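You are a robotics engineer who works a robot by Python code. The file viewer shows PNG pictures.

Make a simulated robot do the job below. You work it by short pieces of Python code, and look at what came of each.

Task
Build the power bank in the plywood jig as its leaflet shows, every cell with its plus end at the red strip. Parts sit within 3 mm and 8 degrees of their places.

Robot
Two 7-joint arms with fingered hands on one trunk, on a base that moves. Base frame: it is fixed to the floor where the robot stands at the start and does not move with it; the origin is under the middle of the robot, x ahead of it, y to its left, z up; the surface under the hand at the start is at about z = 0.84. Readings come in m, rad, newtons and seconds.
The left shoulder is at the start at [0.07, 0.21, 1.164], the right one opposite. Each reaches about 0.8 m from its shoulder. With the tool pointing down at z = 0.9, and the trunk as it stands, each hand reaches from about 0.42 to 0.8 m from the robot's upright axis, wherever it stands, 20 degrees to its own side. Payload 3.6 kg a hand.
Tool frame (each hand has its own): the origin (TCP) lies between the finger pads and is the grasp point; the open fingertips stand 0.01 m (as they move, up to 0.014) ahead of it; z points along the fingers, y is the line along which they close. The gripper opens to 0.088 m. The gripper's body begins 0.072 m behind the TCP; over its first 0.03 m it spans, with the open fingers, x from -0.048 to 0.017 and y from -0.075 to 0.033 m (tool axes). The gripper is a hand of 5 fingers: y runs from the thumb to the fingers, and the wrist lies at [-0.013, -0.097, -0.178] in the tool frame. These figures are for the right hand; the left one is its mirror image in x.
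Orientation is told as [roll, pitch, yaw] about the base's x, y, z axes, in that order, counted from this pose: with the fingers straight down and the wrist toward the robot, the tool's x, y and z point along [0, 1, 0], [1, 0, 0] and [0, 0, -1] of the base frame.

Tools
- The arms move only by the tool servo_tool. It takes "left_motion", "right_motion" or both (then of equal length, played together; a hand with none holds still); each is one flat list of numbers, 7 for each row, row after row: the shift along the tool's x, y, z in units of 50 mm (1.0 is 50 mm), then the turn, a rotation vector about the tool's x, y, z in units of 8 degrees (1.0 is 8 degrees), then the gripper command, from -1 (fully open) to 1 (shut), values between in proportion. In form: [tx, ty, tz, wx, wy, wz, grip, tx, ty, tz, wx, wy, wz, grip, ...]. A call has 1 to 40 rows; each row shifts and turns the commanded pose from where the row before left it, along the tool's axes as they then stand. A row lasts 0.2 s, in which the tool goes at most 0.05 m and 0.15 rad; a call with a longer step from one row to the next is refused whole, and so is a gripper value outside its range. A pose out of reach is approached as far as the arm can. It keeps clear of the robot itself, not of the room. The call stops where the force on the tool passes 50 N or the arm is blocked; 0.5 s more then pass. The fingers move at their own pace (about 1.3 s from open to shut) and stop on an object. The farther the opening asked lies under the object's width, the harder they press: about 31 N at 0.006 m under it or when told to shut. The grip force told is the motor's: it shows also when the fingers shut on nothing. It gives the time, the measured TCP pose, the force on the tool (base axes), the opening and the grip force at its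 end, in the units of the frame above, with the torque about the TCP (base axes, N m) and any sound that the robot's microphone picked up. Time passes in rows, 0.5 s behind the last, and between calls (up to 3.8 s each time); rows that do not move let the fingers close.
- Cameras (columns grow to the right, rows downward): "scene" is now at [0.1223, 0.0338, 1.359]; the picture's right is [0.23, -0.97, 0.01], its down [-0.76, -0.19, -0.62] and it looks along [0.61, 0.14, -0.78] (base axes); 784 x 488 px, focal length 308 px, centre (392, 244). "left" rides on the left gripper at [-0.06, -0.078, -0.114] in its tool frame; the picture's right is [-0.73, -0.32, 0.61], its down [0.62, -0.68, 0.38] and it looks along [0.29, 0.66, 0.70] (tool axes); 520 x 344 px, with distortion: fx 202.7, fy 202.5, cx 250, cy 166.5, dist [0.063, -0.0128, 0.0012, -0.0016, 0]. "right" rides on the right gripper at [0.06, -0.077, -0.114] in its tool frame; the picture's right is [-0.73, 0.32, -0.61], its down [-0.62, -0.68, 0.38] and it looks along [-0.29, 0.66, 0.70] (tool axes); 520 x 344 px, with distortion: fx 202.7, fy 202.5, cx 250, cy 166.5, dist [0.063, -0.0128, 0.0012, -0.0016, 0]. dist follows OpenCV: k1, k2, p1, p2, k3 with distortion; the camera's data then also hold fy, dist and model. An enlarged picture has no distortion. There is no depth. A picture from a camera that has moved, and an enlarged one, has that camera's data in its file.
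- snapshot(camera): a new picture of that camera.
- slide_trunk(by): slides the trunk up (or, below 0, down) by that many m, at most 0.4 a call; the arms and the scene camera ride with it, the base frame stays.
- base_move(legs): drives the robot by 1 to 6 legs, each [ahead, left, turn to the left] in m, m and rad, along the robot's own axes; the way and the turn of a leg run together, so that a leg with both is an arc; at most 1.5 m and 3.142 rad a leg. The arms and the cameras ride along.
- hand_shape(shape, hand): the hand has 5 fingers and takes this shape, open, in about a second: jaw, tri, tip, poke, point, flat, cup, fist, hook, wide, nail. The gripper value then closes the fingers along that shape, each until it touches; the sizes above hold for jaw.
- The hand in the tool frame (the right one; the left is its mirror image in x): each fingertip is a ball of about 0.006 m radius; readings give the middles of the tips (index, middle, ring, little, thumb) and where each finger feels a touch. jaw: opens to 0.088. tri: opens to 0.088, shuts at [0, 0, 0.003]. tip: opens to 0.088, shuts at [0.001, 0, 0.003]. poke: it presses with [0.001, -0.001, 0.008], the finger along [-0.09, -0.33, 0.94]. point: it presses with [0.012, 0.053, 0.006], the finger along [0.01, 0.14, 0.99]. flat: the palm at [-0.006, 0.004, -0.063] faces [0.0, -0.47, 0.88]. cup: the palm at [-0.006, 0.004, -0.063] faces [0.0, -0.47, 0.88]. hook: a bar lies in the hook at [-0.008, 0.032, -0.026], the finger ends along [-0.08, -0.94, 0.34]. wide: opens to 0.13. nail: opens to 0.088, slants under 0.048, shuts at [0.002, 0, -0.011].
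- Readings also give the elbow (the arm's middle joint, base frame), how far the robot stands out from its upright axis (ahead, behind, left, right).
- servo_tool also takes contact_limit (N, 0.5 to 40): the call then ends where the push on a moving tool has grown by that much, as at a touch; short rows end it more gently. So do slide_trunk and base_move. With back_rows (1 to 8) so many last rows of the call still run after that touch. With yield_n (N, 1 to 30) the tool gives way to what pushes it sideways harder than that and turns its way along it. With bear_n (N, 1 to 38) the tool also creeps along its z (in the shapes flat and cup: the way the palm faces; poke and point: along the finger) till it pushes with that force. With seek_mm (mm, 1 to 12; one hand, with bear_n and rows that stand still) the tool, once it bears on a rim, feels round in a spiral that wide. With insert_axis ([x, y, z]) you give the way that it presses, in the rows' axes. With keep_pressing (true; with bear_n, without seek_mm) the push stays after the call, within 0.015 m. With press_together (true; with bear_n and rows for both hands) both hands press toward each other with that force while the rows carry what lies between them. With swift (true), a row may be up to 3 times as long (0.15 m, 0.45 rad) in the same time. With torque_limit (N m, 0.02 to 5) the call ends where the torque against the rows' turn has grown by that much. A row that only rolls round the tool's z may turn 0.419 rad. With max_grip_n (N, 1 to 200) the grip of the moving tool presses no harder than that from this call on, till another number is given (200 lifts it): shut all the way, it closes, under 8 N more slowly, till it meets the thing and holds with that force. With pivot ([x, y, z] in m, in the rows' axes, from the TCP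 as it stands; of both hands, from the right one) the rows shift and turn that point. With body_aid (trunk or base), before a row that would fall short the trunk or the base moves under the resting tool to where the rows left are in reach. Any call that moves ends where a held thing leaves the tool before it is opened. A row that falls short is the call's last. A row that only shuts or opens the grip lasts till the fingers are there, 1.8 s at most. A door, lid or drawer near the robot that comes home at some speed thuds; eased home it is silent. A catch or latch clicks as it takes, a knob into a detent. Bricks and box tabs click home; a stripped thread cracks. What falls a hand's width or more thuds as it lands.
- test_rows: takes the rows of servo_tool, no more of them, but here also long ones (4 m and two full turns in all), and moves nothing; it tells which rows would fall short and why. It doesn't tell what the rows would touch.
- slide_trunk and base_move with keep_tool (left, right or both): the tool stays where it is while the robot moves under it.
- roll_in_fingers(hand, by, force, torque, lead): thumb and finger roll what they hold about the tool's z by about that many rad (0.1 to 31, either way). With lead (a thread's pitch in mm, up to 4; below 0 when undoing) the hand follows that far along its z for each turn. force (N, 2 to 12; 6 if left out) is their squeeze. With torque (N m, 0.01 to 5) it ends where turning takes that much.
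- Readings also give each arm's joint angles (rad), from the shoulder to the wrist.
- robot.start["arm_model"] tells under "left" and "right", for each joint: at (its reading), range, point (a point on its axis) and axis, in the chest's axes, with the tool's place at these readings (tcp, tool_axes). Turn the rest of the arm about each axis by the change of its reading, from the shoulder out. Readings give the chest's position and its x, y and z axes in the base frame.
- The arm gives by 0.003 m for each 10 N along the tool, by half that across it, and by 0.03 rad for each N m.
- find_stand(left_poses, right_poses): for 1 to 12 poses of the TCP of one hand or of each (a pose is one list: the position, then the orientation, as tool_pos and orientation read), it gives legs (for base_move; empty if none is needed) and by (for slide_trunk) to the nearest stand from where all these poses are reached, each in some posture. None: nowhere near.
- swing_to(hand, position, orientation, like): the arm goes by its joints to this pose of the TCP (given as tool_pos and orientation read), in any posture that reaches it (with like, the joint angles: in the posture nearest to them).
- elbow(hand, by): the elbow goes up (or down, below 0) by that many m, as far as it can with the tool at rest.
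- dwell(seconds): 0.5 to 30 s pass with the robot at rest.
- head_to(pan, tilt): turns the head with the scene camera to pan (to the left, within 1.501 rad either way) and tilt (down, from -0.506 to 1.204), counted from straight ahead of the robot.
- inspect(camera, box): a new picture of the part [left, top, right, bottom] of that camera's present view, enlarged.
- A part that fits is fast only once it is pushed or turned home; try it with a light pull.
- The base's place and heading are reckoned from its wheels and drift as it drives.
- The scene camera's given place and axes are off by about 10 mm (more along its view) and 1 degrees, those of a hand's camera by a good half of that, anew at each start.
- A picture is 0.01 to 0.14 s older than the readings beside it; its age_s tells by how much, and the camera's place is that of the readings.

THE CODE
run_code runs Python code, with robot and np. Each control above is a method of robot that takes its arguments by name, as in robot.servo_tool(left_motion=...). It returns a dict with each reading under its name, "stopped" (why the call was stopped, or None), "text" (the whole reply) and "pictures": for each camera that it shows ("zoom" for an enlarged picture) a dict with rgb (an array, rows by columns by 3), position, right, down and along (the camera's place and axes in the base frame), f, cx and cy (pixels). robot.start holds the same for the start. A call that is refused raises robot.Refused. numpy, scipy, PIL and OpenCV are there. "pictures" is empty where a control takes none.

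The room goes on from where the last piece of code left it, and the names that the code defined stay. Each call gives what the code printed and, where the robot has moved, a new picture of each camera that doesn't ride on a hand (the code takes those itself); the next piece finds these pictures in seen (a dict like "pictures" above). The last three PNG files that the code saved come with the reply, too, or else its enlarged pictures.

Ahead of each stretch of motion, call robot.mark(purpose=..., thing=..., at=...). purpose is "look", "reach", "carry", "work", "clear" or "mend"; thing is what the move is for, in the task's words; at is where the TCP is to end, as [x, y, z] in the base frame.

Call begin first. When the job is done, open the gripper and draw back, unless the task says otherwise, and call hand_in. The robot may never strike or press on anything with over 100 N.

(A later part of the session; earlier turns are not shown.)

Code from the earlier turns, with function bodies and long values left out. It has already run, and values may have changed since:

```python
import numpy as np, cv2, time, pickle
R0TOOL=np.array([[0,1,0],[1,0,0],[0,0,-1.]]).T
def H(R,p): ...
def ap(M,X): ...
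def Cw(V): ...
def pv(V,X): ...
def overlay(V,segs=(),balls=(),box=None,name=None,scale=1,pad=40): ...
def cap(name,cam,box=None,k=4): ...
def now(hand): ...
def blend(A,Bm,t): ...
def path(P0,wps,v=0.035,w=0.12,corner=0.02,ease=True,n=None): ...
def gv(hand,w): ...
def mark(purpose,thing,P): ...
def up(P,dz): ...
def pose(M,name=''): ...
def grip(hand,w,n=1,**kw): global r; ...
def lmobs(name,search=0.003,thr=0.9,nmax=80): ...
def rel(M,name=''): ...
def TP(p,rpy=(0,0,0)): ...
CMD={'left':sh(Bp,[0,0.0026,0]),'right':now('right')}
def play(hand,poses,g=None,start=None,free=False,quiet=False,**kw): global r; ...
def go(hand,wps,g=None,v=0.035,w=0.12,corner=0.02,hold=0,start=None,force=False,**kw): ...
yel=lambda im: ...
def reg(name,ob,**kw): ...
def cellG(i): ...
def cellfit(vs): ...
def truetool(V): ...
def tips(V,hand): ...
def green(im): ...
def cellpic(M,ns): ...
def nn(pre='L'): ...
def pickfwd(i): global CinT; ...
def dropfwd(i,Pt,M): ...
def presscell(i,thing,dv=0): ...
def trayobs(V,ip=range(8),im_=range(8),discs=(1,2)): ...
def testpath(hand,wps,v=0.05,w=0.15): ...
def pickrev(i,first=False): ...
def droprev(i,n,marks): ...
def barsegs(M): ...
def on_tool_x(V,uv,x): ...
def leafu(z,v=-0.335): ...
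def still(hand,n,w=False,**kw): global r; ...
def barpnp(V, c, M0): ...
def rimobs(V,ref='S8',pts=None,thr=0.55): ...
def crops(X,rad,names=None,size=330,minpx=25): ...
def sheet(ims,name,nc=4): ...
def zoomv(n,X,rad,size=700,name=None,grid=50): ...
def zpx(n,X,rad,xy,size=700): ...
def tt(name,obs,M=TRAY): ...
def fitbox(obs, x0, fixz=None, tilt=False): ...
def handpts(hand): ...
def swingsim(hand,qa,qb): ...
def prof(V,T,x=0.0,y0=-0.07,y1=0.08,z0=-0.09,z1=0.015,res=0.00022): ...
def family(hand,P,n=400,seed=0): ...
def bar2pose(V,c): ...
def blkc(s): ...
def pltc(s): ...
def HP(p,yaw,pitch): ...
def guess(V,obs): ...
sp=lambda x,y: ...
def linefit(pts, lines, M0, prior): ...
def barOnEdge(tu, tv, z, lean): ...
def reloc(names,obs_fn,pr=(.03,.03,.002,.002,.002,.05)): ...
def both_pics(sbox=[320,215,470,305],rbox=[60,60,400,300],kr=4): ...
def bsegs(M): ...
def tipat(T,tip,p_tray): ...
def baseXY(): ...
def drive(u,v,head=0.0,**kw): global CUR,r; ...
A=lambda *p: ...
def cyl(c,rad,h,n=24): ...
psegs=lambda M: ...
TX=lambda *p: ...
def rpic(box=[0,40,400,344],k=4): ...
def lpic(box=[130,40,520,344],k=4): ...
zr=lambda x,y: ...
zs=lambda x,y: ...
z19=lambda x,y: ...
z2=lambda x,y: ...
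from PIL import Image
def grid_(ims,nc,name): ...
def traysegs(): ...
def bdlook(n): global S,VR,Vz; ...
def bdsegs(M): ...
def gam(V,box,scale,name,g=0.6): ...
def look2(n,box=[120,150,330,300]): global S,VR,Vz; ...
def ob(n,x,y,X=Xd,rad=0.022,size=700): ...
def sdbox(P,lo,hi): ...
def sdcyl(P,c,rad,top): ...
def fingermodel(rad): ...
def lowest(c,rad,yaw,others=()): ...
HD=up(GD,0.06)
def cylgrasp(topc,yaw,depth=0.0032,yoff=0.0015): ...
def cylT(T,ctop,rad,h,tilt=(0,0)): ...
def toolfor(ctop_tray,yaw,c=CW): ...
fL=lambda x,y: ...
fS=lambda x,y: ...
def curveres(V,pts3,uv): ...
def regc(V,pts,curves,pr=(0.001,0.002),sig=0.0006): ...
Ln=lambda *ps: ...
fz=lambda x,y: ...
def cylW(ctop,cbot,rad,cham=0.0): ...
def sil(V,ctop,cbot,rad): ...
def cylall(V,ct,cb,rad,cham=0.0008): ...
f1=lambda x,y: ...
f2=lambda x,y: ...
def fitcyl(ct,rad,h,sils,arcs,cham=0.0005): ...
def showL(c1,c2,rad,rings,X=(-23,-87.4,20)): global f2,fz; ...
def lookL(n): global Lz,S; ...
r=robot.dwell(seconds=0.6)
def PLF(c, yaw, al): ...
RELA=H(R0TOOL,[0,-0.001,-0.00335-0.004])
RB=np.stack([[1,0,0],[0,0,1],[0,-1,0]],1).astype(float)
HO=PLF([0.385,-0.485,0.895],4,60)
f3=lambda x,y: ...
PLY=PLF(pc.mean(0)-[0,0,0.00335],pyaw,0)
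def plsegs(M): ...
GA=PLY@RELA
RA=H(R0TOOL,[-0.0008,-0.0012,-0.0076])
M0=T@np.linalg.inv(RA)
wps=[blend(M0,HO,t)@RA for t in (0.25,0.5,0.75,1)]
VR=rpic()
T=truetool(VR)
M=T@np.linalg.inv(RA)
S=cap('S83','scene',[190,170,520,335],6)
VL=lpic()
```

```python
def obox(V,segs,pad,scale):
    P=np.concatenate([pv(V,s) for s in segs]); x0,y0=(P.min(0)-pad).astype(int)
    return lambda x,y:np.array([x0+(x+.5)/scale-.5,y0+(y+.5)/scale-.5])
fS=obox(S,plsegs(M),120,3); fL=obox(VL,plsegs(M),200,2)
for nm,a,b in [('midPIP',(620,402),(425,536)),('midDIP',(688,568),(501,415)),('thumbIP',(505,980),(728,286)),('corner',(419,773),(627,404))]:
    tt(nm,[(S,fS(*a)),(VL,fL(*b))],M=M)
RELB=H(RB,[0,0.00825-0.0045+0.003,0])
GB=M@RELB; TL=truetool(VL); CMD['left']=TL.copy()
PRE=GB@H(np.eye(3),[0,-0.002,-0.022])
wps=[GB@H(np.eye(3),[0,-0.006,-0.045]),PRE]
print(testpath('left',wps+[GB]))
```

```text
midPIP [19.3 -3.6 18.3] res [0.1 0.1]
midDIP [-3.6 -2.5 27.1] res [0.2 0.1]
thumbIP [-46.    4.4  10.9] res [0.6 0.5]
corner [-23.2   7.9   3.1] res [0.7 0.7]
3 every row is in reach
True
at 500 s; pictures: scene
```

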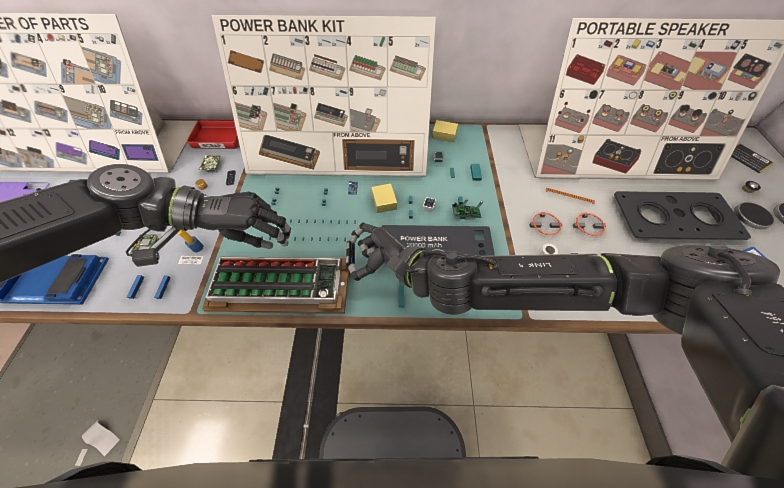

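```python
mark('mend','port plate',GB)
ps=path(CMD['left'],wps,0.02,0.1,0.02); n=len(ps); print(n)
play('left',ps,g=gv('left',0.016),max_grip_n=9,contact_limit=4)
print(np.round(np.array(r['left_fingertips'])*1000,1)[[0,1,4]])
def holook(n):
    global VL,VR,S,TL,T,M
    VR=rpic(); T=truetool(VR); M=T@np.linalg.inv(RA)
    VL=lpic(); TL=truetool(VL); pose(np.linalg.inv(M@RELB)@TL,'left in goal')
    print(np.round(ap(np.linalg.inv(M),tips(VL,'left'))*1000,1)[[0,1,4]].tolist())
    S=cap('S%d'%n,'scene',[190,170,520,335],6); reg('S%d'%n,lmobs('S%d'%n)+trayobs(S,(),(),(1,2)))
    tb=[(t,0.006) for t in tips(VL,'left')[[0,1,4]]]
    overlay(VR,segs=plsegs(M),balls=tb,scale=1.6,name='a.png'); overlay(S,segs=plsegs(M),balls=tb,scale=3,name='b.png',pad=60); overlay(VL,segs=plsegs(M),balls=tb,scale=2,name='c.png')
holook(84)
```

```text
8
left at [ 383.4 -468.1  920. ] rpy [ -0.4 -30.7 -85.6] w 18.7 f 0.0 F [-0.9  0.6 -1.2] err [-1.3  1.7  1.6] mm [-0.28  0.08  0.28] deg | stopped: None
    right_touch: [[-0.0002, 0.0243, -0.0115], -, -, -, [0.0005, -0.0234, -0.01]]
    left joints allow a turn about the tool's z of: [2.443, -1.047]
[[ -7.5  15.1   2.4]
 [  7.4  13.7   2.9]
 [ -0.2 -14.6   2.5]]
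reg R129 12 mrad med 0.72 max 10.00 dx [ 1.5  0.8 -0.9 -1.3  2.5  0.6]
R129
reg L130 6 mrad med 0.15 max 0.30 dx [-0.5  0.2 -0.1 -0.5 -1.   0.2]
L130
left in goal [ -0.7  -2.3 -22.7] rpy [-0.51  0.01 -0.54]
[[-8.0, 27.2, 12.9], [6.9, 26.7, 11.4], [-1.0, 26.8, -16.9]]
reg S84 22 mrad med 0.13 max 0.33 dx [ 0.2  0.1  0.3 -0.5  0.6 -0.4]
at 505 s; pictures: scene, a.png, b.png, c.png
```

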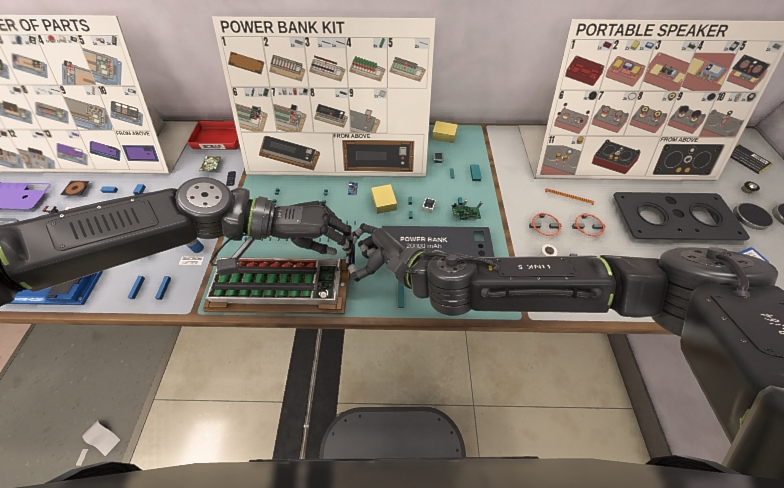

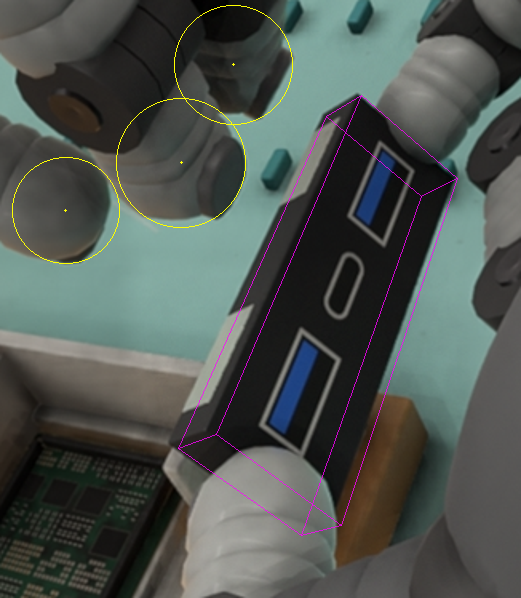

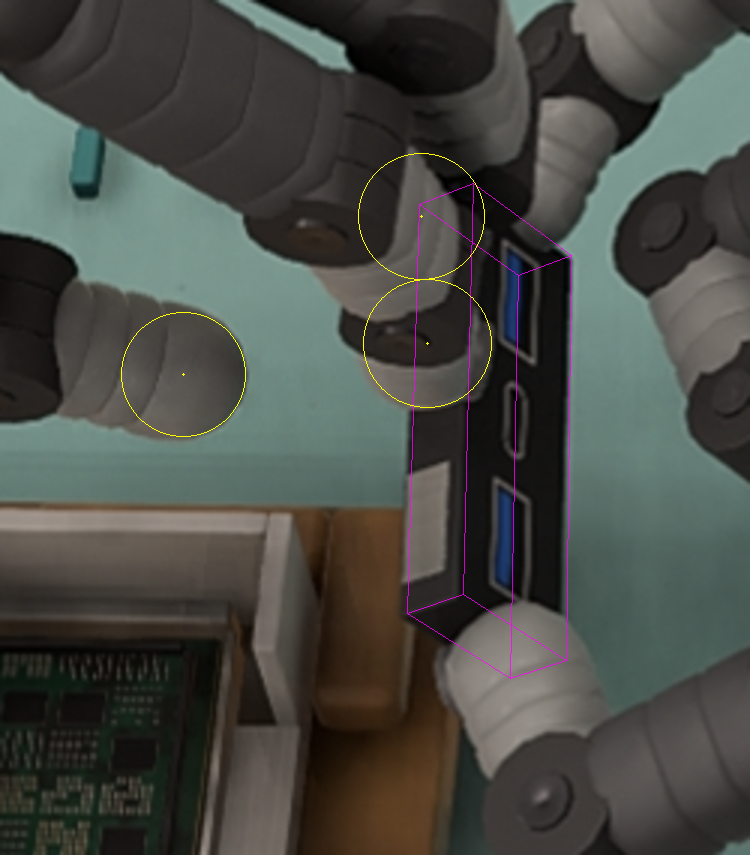

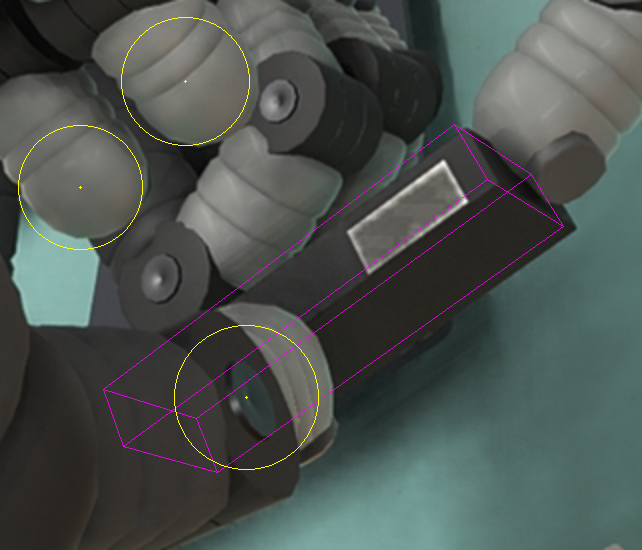

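```python
tb=[(t,0.006) for t in tips(VL,'left')[[0,1,4]]]
def obox2(V,segs,balls,pad,scale):
    P=np.concatenate([pv(V,s) for s in segs]+[pv(V,b[0])[None] for b in balls]); x0,y0=(P.min(0)-pad).astype(int); return x0,y0
for V_ in (VR,S,VL): print(obox2(V_,plsegs(M),tb,40,1))
def crop(V,X,rad,size=900,name=None,g=0.7):
    p=pv(V,np.array(X)); Xc=ap(np.linalg.inv(Cw(V)),np.array(X)); rp=int(V['K'][0,0]*rad/Xc[2]); x0,y0=int(p[0]-rp),int(p[1]-rp); s=size/(2*rp)
    I=Image.fromarray(np.clip((V['img']/255.)**g*255,0,255).astype(np.uint8)).crop([x0,y0,x0+2*rp,y0+2*rp]).resize((size,size),Image.BICUBIC)
    if name: I.save(name)
    return lambda x,y:np.array([x0+(x+.5)/s-.5,y0+(y+.5)/s-.5])
fR=crop(VR,M[:3,3],0.03,name='a.png'); fS=crop(S,M[:3,3],0.03,name='b.png'); fL=crop(VL,M[:3,3],0.03,name='c.png')
```

```text
(np.int64(794), np.int64(458))
(np.int64(822), np.int64(385))
(np.int64(414), np.int64(533))
at 505 s; pictures: a.png, b.png, c.png
```

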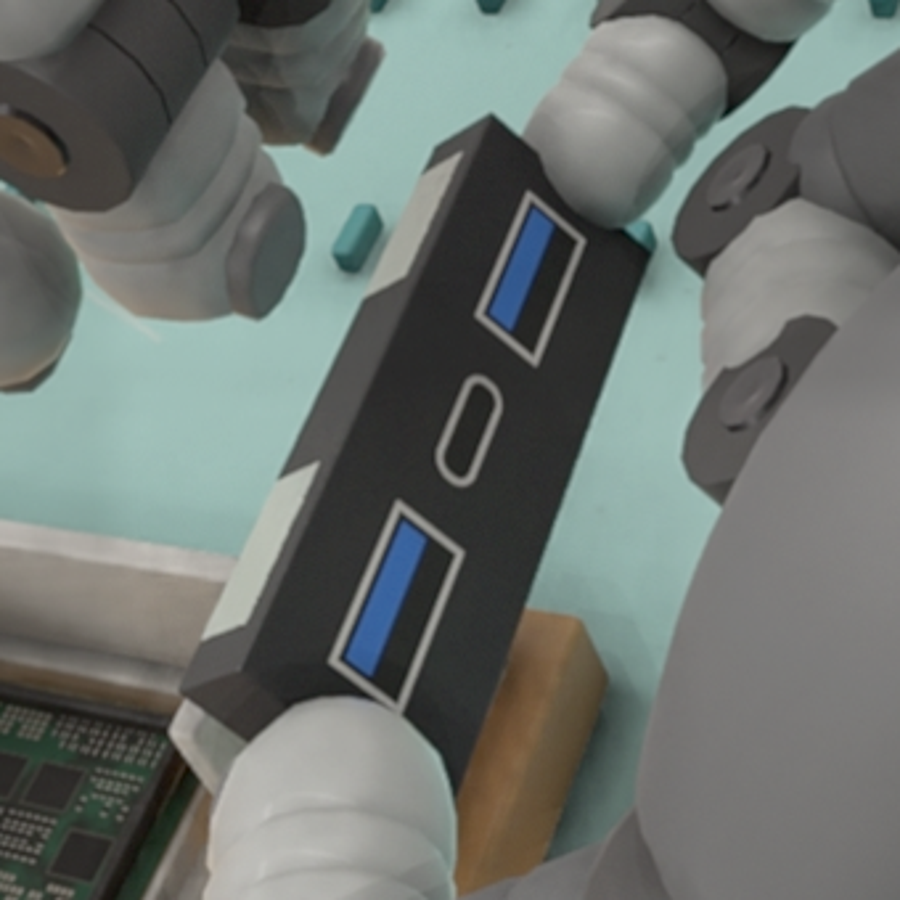

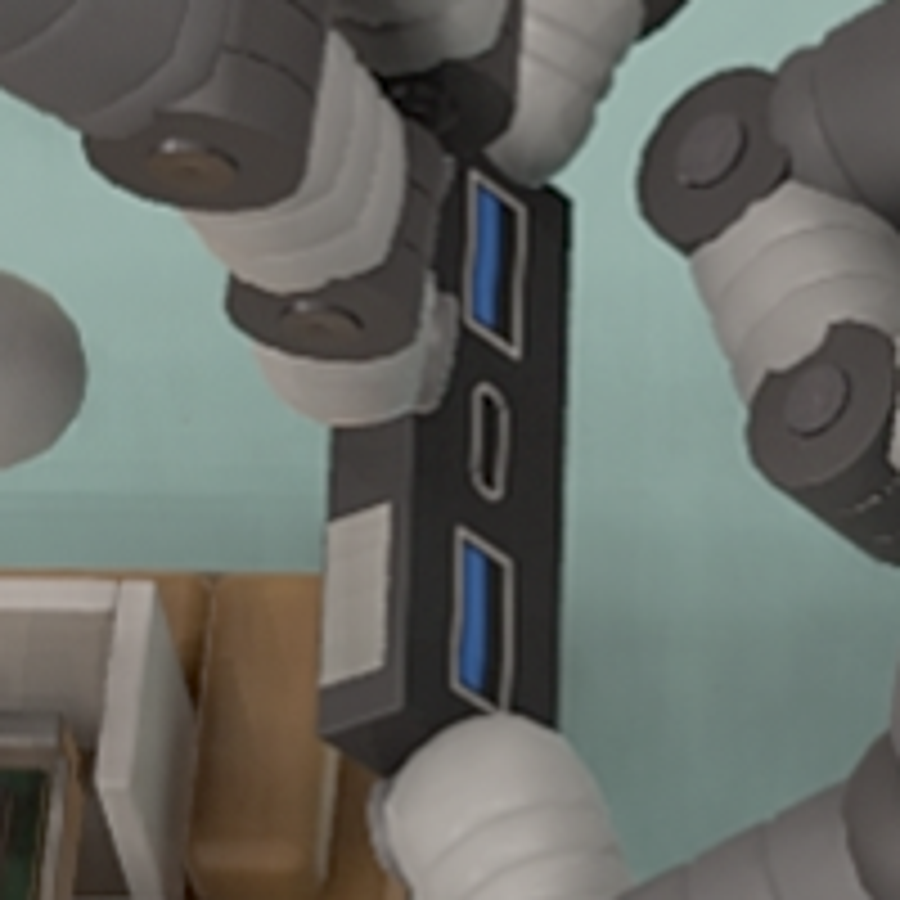

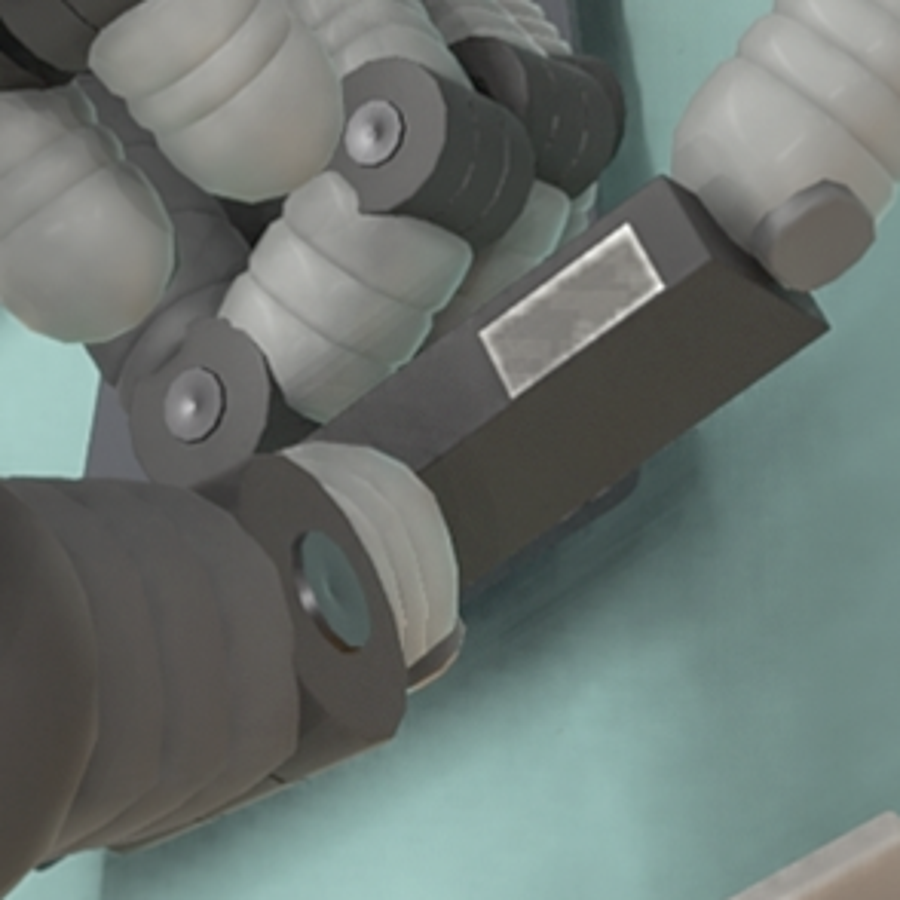

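```python
hx,hy,hz=0.0233,0.00825,0.00335
pts=[(VR,[-hx,hy,-hz],fR(181,690)),(VR,[-hx,hy,hz],fR(241,670)),(VR,[hx,hy,hz],fR(492,115)),(VR,[hx,hy,-hz],fR(436,148)),(VR,[hx,-hy,hz],fR(651,255)),
     (S,[-hx,hy,-hz],fS(320,736)),(S,[-hx,hy,hz],fS(403,708)),(S,[hx,-hy,hz],fS(571,202)),
     (VL,[-hx,hy,hz],fL(666,176)),(VL,[-hx,hy,-hz],fL(712,258)),(VL,[-hx,-hy,-hz],fL(829,326))]
M1=linefit(pts,[(VR,[-hx,-hy,hz],[hx,-hy,hz],fR(460,790)),(S,[-hx,-hy,hz],[hx,-hy,hz],fS(556,730)),(VL,[-hx,-hy,-hz],[hx,-hy,-hz],fL(465,590))],M,[0.3,0.3,0.3,0.01,0.01,0.01])
pose(np.linalg.inv(M)@M1,'change')
RA=np.linalg.inv(M1)@T; M=M1
GB=M@RELB@H(np.eye(3),[0,0,0.0003]); CMD['left']=TL.copy()
go('left',[GB@H(np.eye(3),[0,-0.001,-0.008]),GB@H(np.eye(3),[0,-0.0005,0])],v=0.007,w=0.05,corner=0.004,contact_limit=3)
holook(85)
```

```text
fit rms 2.53 max 8.38
change [-0.1  0.4 -0.6] rpy [ 0.21 -0.49 -0.51]
left at [ 384.6 -481.5  901. ] rpy [ -0.2 -30.  -87.1] w 18.7 f 0.0 F [-0.1  0.   0.5] err [-1.   0.2  0.7] mm [ 0.01 -0.18 -0.26] deg | stopped: None
    right_touch: [[-0.0005, 0.0245, -0.0106], -, -, -, [-0.0001, -0.0231, -0.0093]]
    left joints allow a turn about the tool's z of: [2.443, -1.222]
reg R131 6 mrad med 1.29 max 8.66 dx [ 1.4  0.1 -0.2 -0.7  2.7  1.7]
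R131
reg L132 3 mrad med 0.16 max 2.93 dx [-0.3 -0.  -0.1 -0.4 -1.2  0.1]
L132
left in goal [-1.1  1.   1.2] rpy [-0.06  0.17  0.14]
[[-8.7, 3.1, 16.1], [6.2, 2.7, 14.7], [-1.3, 3.0, -13.6]]
reg S85 20 mrad med 0.13 max 0.32 dx [ 0.1  0.   0.3 -0.5  0.6 -0.3]
at 507 s; pictures: scene, a.png, b.png, c.png
```

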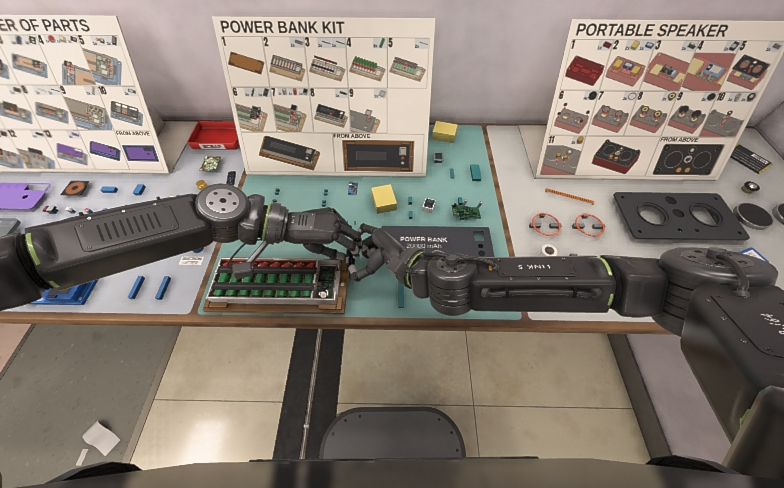

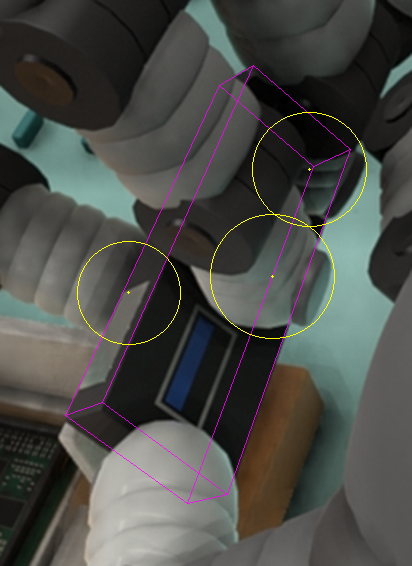

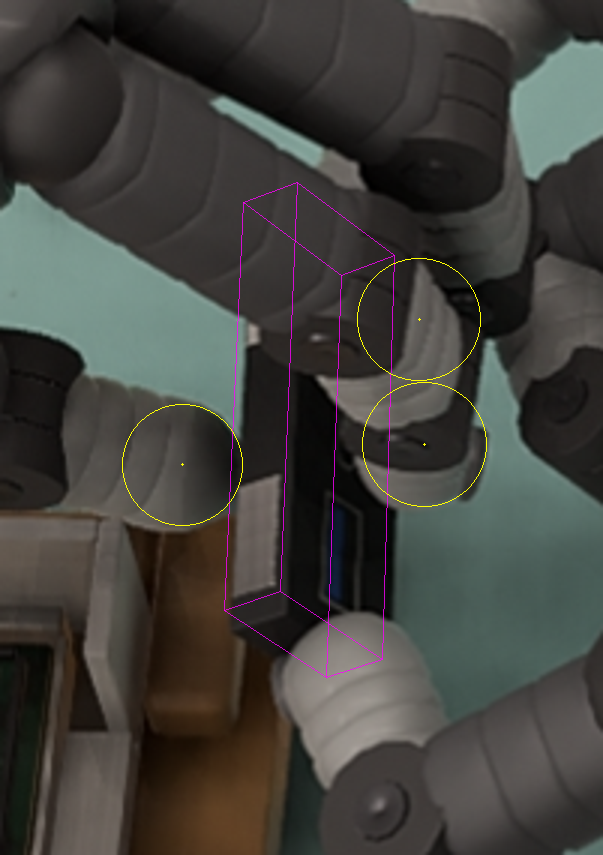

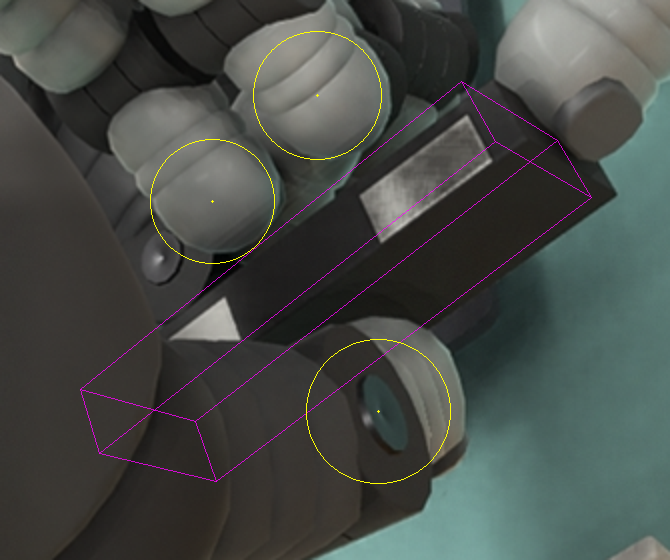

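```python
P=CMD['left']@H(np.eye(3),[0,-0.0012,0])
play('left',[P,P],g=[gv('left',0.012),gv('left',0.008)],max_grip_n=9)
grip('left',None,1,max_grip_n=9)
print(r['right_width'],r['right_finger_force'],r['right_ft_force'])
holook(86)
```

```text
left at [ 383.3 -479.9  900.1] rpy [ -0.2 -30.  -87.1] w 7.6 f 5.5 F [0.1 0.4 0.7] err [-2.3  0.8  0.4] mm [ 0.01 -0.18 -0.32] deg | stopped: None
    left_touch: [[-0.0073, 0.0037, 0.0025], [0.0083, 0.0039, 0.0032], -, -, [0.0004, -0.0023, 0.0015]]
    right_touch: [[0.0005, 0.0244, -0.0112], -, -, -, [-0.0001, -0.0229, -0.0101]]
    left joints allow a turn about the tool's z of: [2.443, -1.222]
left at [ 383.4 -479.8  900. ] rpy [ -0.2 -30.  -87.1] w 8.0 f 8.9 F [-0.5  0.6 -0.4] | stopped: None
    left_touch: [[-0.007, 0.0044, 0.0022], [0.0071, 0.0037, 0.002], -, -, [0.0, -0.0036, 0.002]]
    right_touch: [[-0.0005, 0.0235, -0.0114], -, -, -, [-0.0005, -0.023, -0.0106]]
    left joints allow a turn about the tool's z of: [2.443, -1.222]
    tips [[-6.8, 8.3, 2.0], [6.2, 8.0, 2.7], [20.6, -3.7, -53.9], [31.5, -5.3, -59.5], [0.3, -7.4, 1.0]]
0.0425 7.0 [0.5, 0.7, -0.7]
reg R133 7 mrad med 1.39 max 9.62 dx [ 1.3  0.3 -0.3 -1.3  2.9  1. ]
R133
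reg L134 3 mrad med 0.18 max 4.97 dx [ 0.1 -0.2  0.3  0.5  0.3 -0.1]
L134
left in goal [-1.1 -1.6  0.5] rpy [-0.08  0.11  0.36]
[[-7.9, 4.3, 6.6], [5.1, 3.6, 6.4], [-0.7, 5.3, -9.0]]
reg S86 21 mrad med 0.13 max 0.30 dx [ 0.2  0.1  0.3 -0.6  0.6 -0.4]
at 509 s; pictures: scene, a.png, b.png, c.png
```

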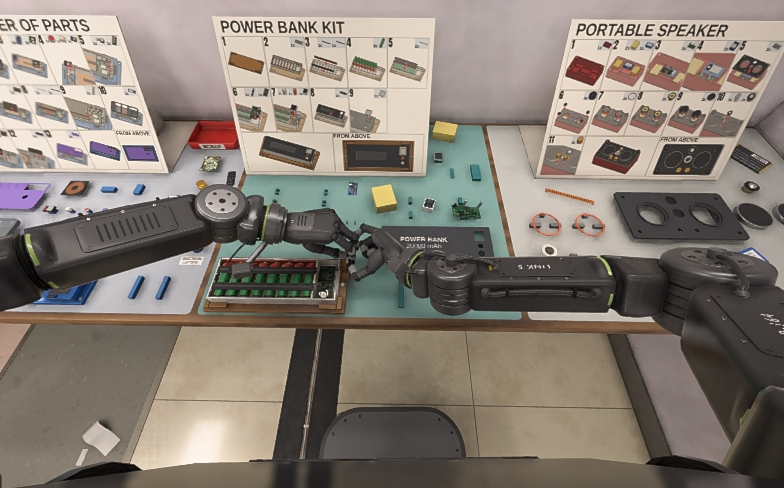

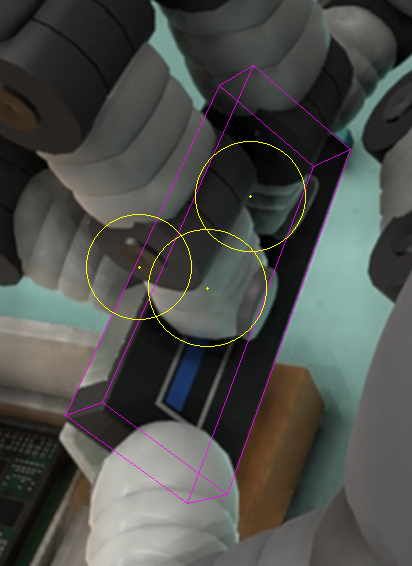

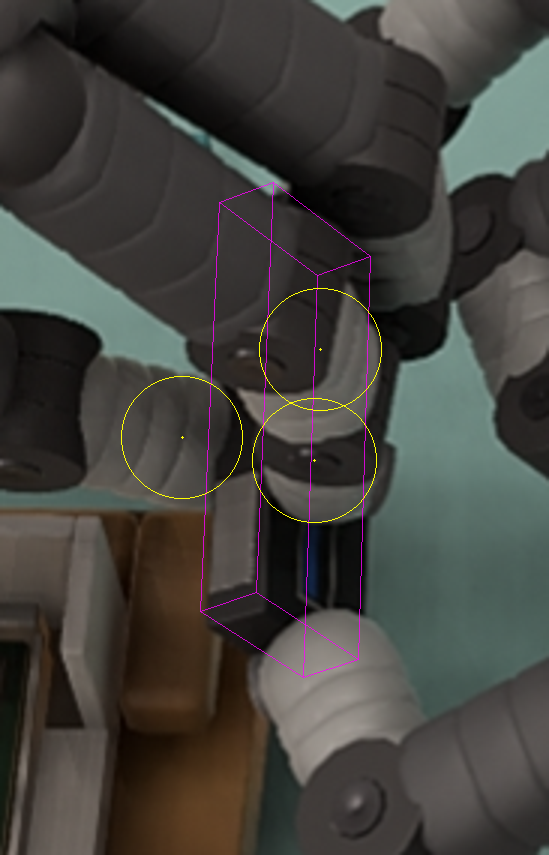

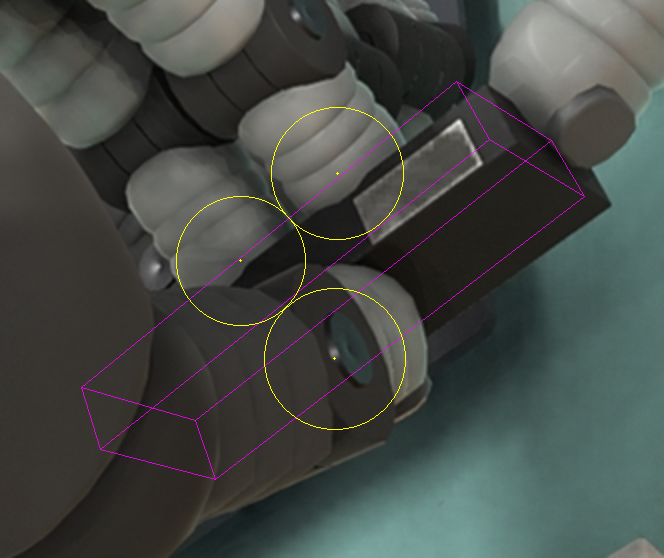

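```python
mark('clear','port plate',HD)
P0=CMD['right'].copy()
grip('right',0.054,1)
Pb=P0@H(np.eye(3),[0,0,-0.045])
mid=blend(Pb,HD,0.45); mid[2,3]=0.935
wps=[Pb,mid,HD]
print(testpath('right',wps))
go('right',wps,v=0.03,w=0.11,corner=0.02)
print(r['left_touch'],r['left_width'])
VL=lpic(); TL=truetool(VL); ML=TL@np.linalg.inv(RELB)
S=cap('S87','scene',[190,170,520,335],6); reg('S87',lmobs('S87')+trayobs(S,(),(),(1,2)))
VR=rpic()
fS=crop(S,ML[:3,3],0.03,name='b.png'); fL=crop(VL,ML[:3,3],0.03,name='c.png')
```

```text
right at [ 382.6 -479.5  889.9] rpy [59.9  0.   3.9] w 54.1 f 0.1 F [ 0.5 -0.6  0.2] | stopped: None
    left_touch: [[-0.0079, 0.004, 0.002], [0.0074, 0.0041, 0.0017], -, -, [0.0006, -0.0035, 0.002]]
    right joints allow a turn about the tool's z of: [1.92, -5.76]
    tips [[0.2, 32.4, -7.3], [-8.1, -3.1, -40.0], [-21.2, -6.5, -46.3], [-31.5, -7.0, -51.7], [0.6, -34.0, -8.4]]
12 every row is in reach
True
right at [ 537.  -636.   905.5] rpy [ 0.2 -0.  71.9] w 54.1 f 0.1 F [ 0.5 -0.5  0. ] err [-1.1  1.4 -0.4] mm [ 0.07  0.18 -0.12] deg | stopped: None
    left_touch: [[-0.007, 0.0037, 0.0016], [0.0063, 0.0043, 0.0011], -, -, [0.0001, -0.0034, 0.0021]]
    right joints allow a turn about the tool's z of: [0.175, -1.047]
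[[-0.007, 0.0037, 0.0016], [0.0063, 0.0043, 0.0011], None, None, [0.0001, -0.0034, 0.0021]] 0.008
reg L135 3 mrad med 0.18 max 4.97 dx [ 0.1 -0.3  0.3  0.5  0.2 -0.1]
L135
reg S87 19 mrad med 0.16 max 0.42 dx [ 0.3 -0.1  0.4 -0.7  0.5 -0.5]
reg R136 25 mrad med 0.41 max 4.67 dx [ 0.2  1.4  0.1 -0.8  1.6  1. ]
R136
at 515 s; pictures: scene, b.png, c.png
```

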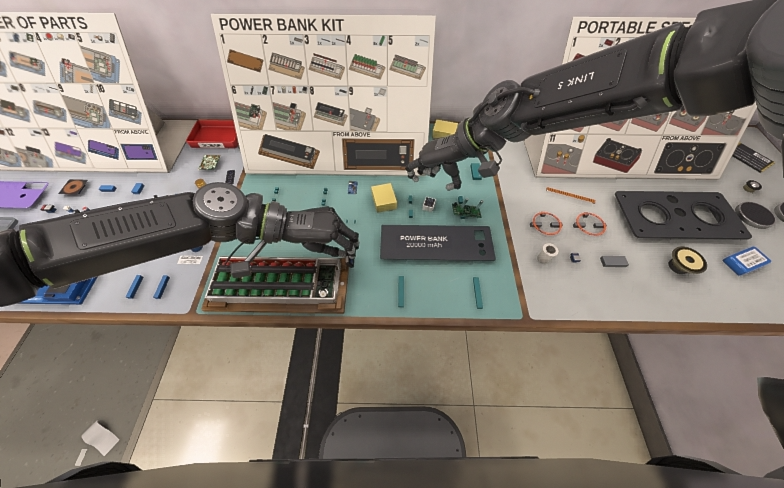

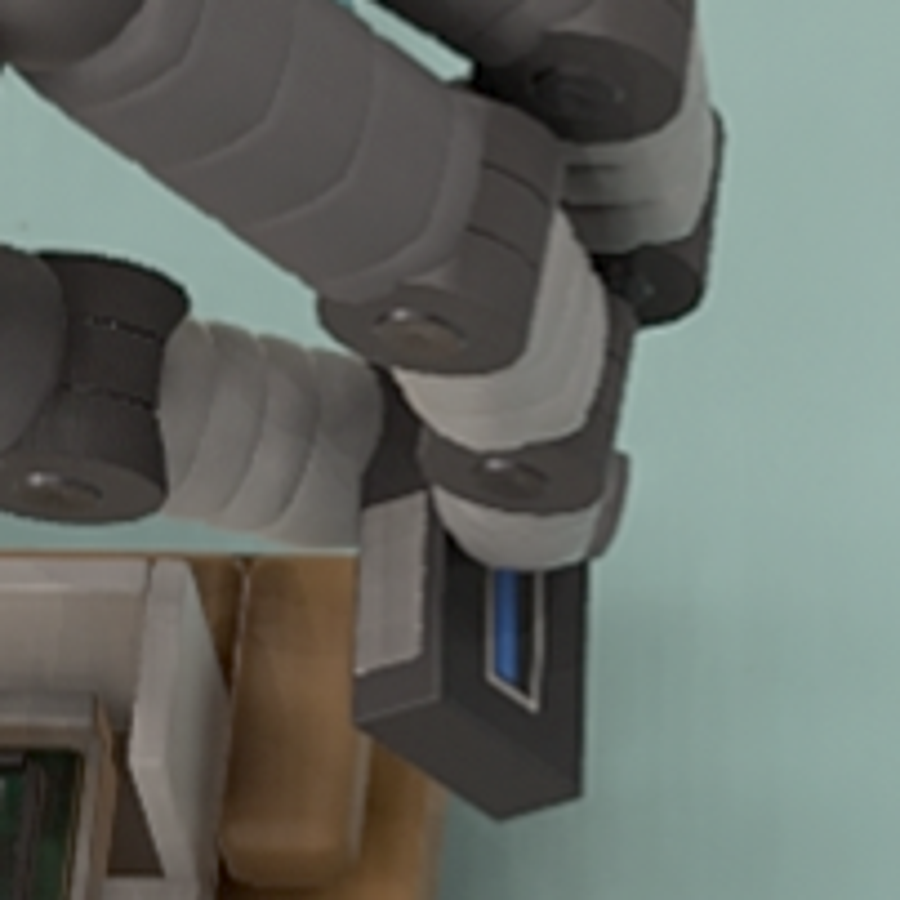

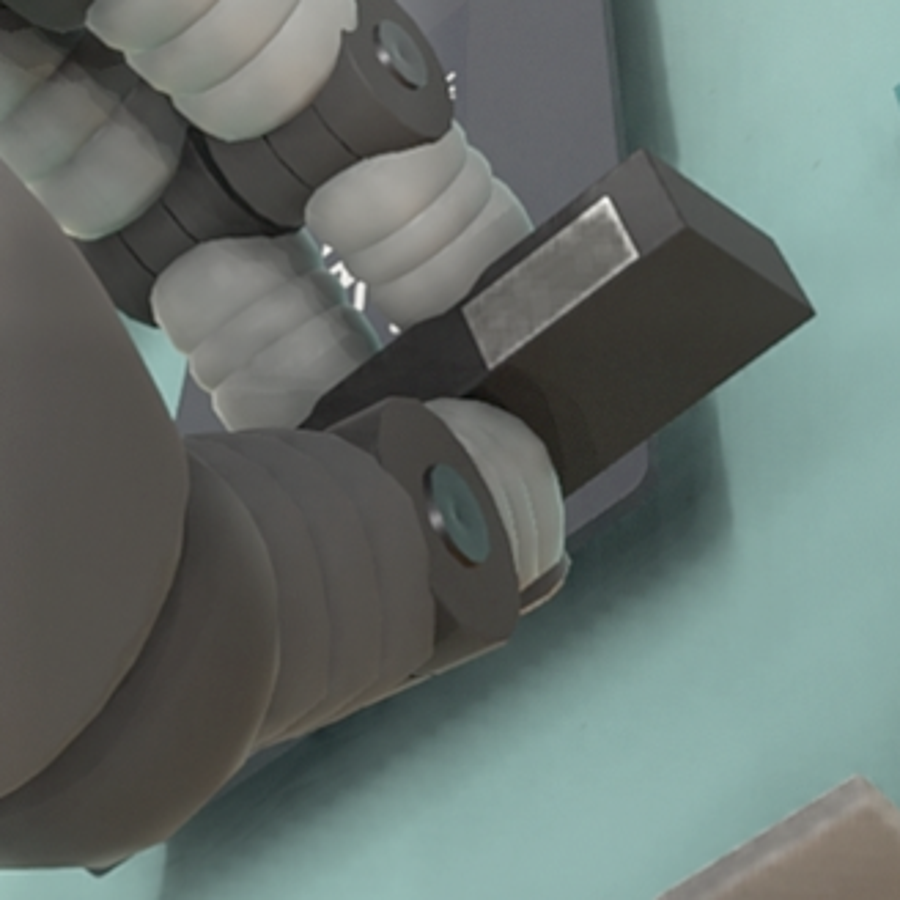

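```python
pts=[(S,[-hx,hy,-hz],fS(354,724)),(S,[-hx,hy,hz],fS(438,699)),(S,[-hx,-hy,hz],fS(581,797)),(S,[-hx,-hy,-hz],fS(500,822)),
     (VL,[-hx,hy,hz],fL(644,149)),(VL,[-hx,hy,-hz],fL(686,226)),(VL,[-hx,-hy,-hz],fL(817,313)),(VL,[-hx,-hy,hz],fL(773,238))]
lines=[(VL,[-hx,-hy,-hz],[hx,-hy,-hz],fL(565,497)),(VL,[-hx,hy,hz],[hx,hy,hz],fL(325,392)),(VL,[-hx,hy,-hz],[hx,hy,-hz],fL(465,392)),(S,[-hx,-hy,hz],[hx,-hy,hz],fS(586,565)),(S,[-hx,hy,-hz],[hx,hy,-hz],fS(361,520))]
M1=linefit(pts,lines,ML,[0.01]*3+[0.3]*3); pose(np.linalg.inv(ML)@M1,'change')
RB1=np.linalg.inv(M1)@TL; pose(RB1,'tool in plate')
print(np.round(ap(np.linalg.inv(M1),tips(VL,'left'))*1000,1)[[0,1,4]].tolist())
PS=TP([0,-107.25,22.2-8.25],(90,0,0))
HP1=up(PS,0.021)@RB1; rel(HP1,'hover tool')
print(r['right_joint angles'],r['right_elbow'])
CMD['left']=TL.copy()
wps=[up(blend(TL,HP1,0.5),0.008),HP1]
print(testpath('left',wps+[PS@RB1]))
```

```text
fit rms 0.73 max 1.87
change [-0.3 -1.4  1.4] rpy [ 2.67 -0.81  0.56]
tool in plate [ 0.4  8.  -1.8] rpy [87.33  0.78 -0.6 ]
[[-6.3, 6.5, 6.7], [6.7, 5.6, 6.2], [0.6, 6.7, -9.2]]
hover tool in tray [   0.4 -105.4   43. ] rpy [177.33   0.6    0.78]
[1.878, 0.393, -2.492, 1.435, -0.23, 0.415, 1.927] [0.5903, -0.7183, 1.2619]
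4 every row is in reach
True
at 515 s; pictures: scene
```

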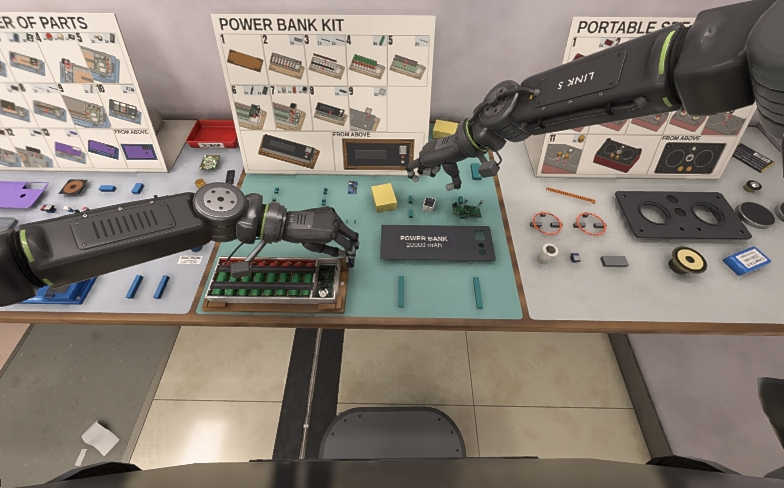

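```python
mark('mend','port plate',PS@RB1)
go('left',wps,v=0.018,w=0.08,corner=0.02)
def pllook(n):
    global VL,S,TL,fS,fL,ML
    VL=cap('Lz%d'%n,'left',[170,110,380,300],6); VL['dx']=np.zeros(6)
    S=cap('S%d'%n,'scene',[190,170,520,335],6); reg('S%d'%n,lmobs('S%d'%n)+trayobs(S,(),(),(1,2)))
    TL=truetool(VL); ML=TL@np.linalg.inv(RB1); pose(np.linalg.inv(PS)@ML,'pred plate in seat')
    X=(ML[:3,3]+TX(0,-100,15))/2
    fS=crop(S,X,0.048,size=1200,name='b.png'); fL=crop(VL,X,0.046,size=1200,name='c.png')
pllook(88)
```

```text
left at [ 347.3 -457.5  893.8] rpy [ -0.5  -2.4 -89.2] w 8.0 f 9.5 F [ 0.5 -0.4 -0.6] err [-1.3  0.2  0.1] mm [ 0.26 -0.12  0.11] deg | stopped: None
    left_touch: [[-0.0066, 0.0042, 0.0016], [0.0075, 0.0044, 0.003], -, -, [-0.0002, -0.0038, 0.0023]]
    left joints allow a turn about the tool's z of: [2.967, -0.175]
reg S88 22 mrad med 0.14 max 0.42 dx [ 0.2 -0.1  0.4 -0.7  0.5 -0.4]
pred plate in seat [ 0.3 21.1  0.5] rpy [0.25 0.01 0.05]
at 517 s; pictures: scene, b.png, c.png
```

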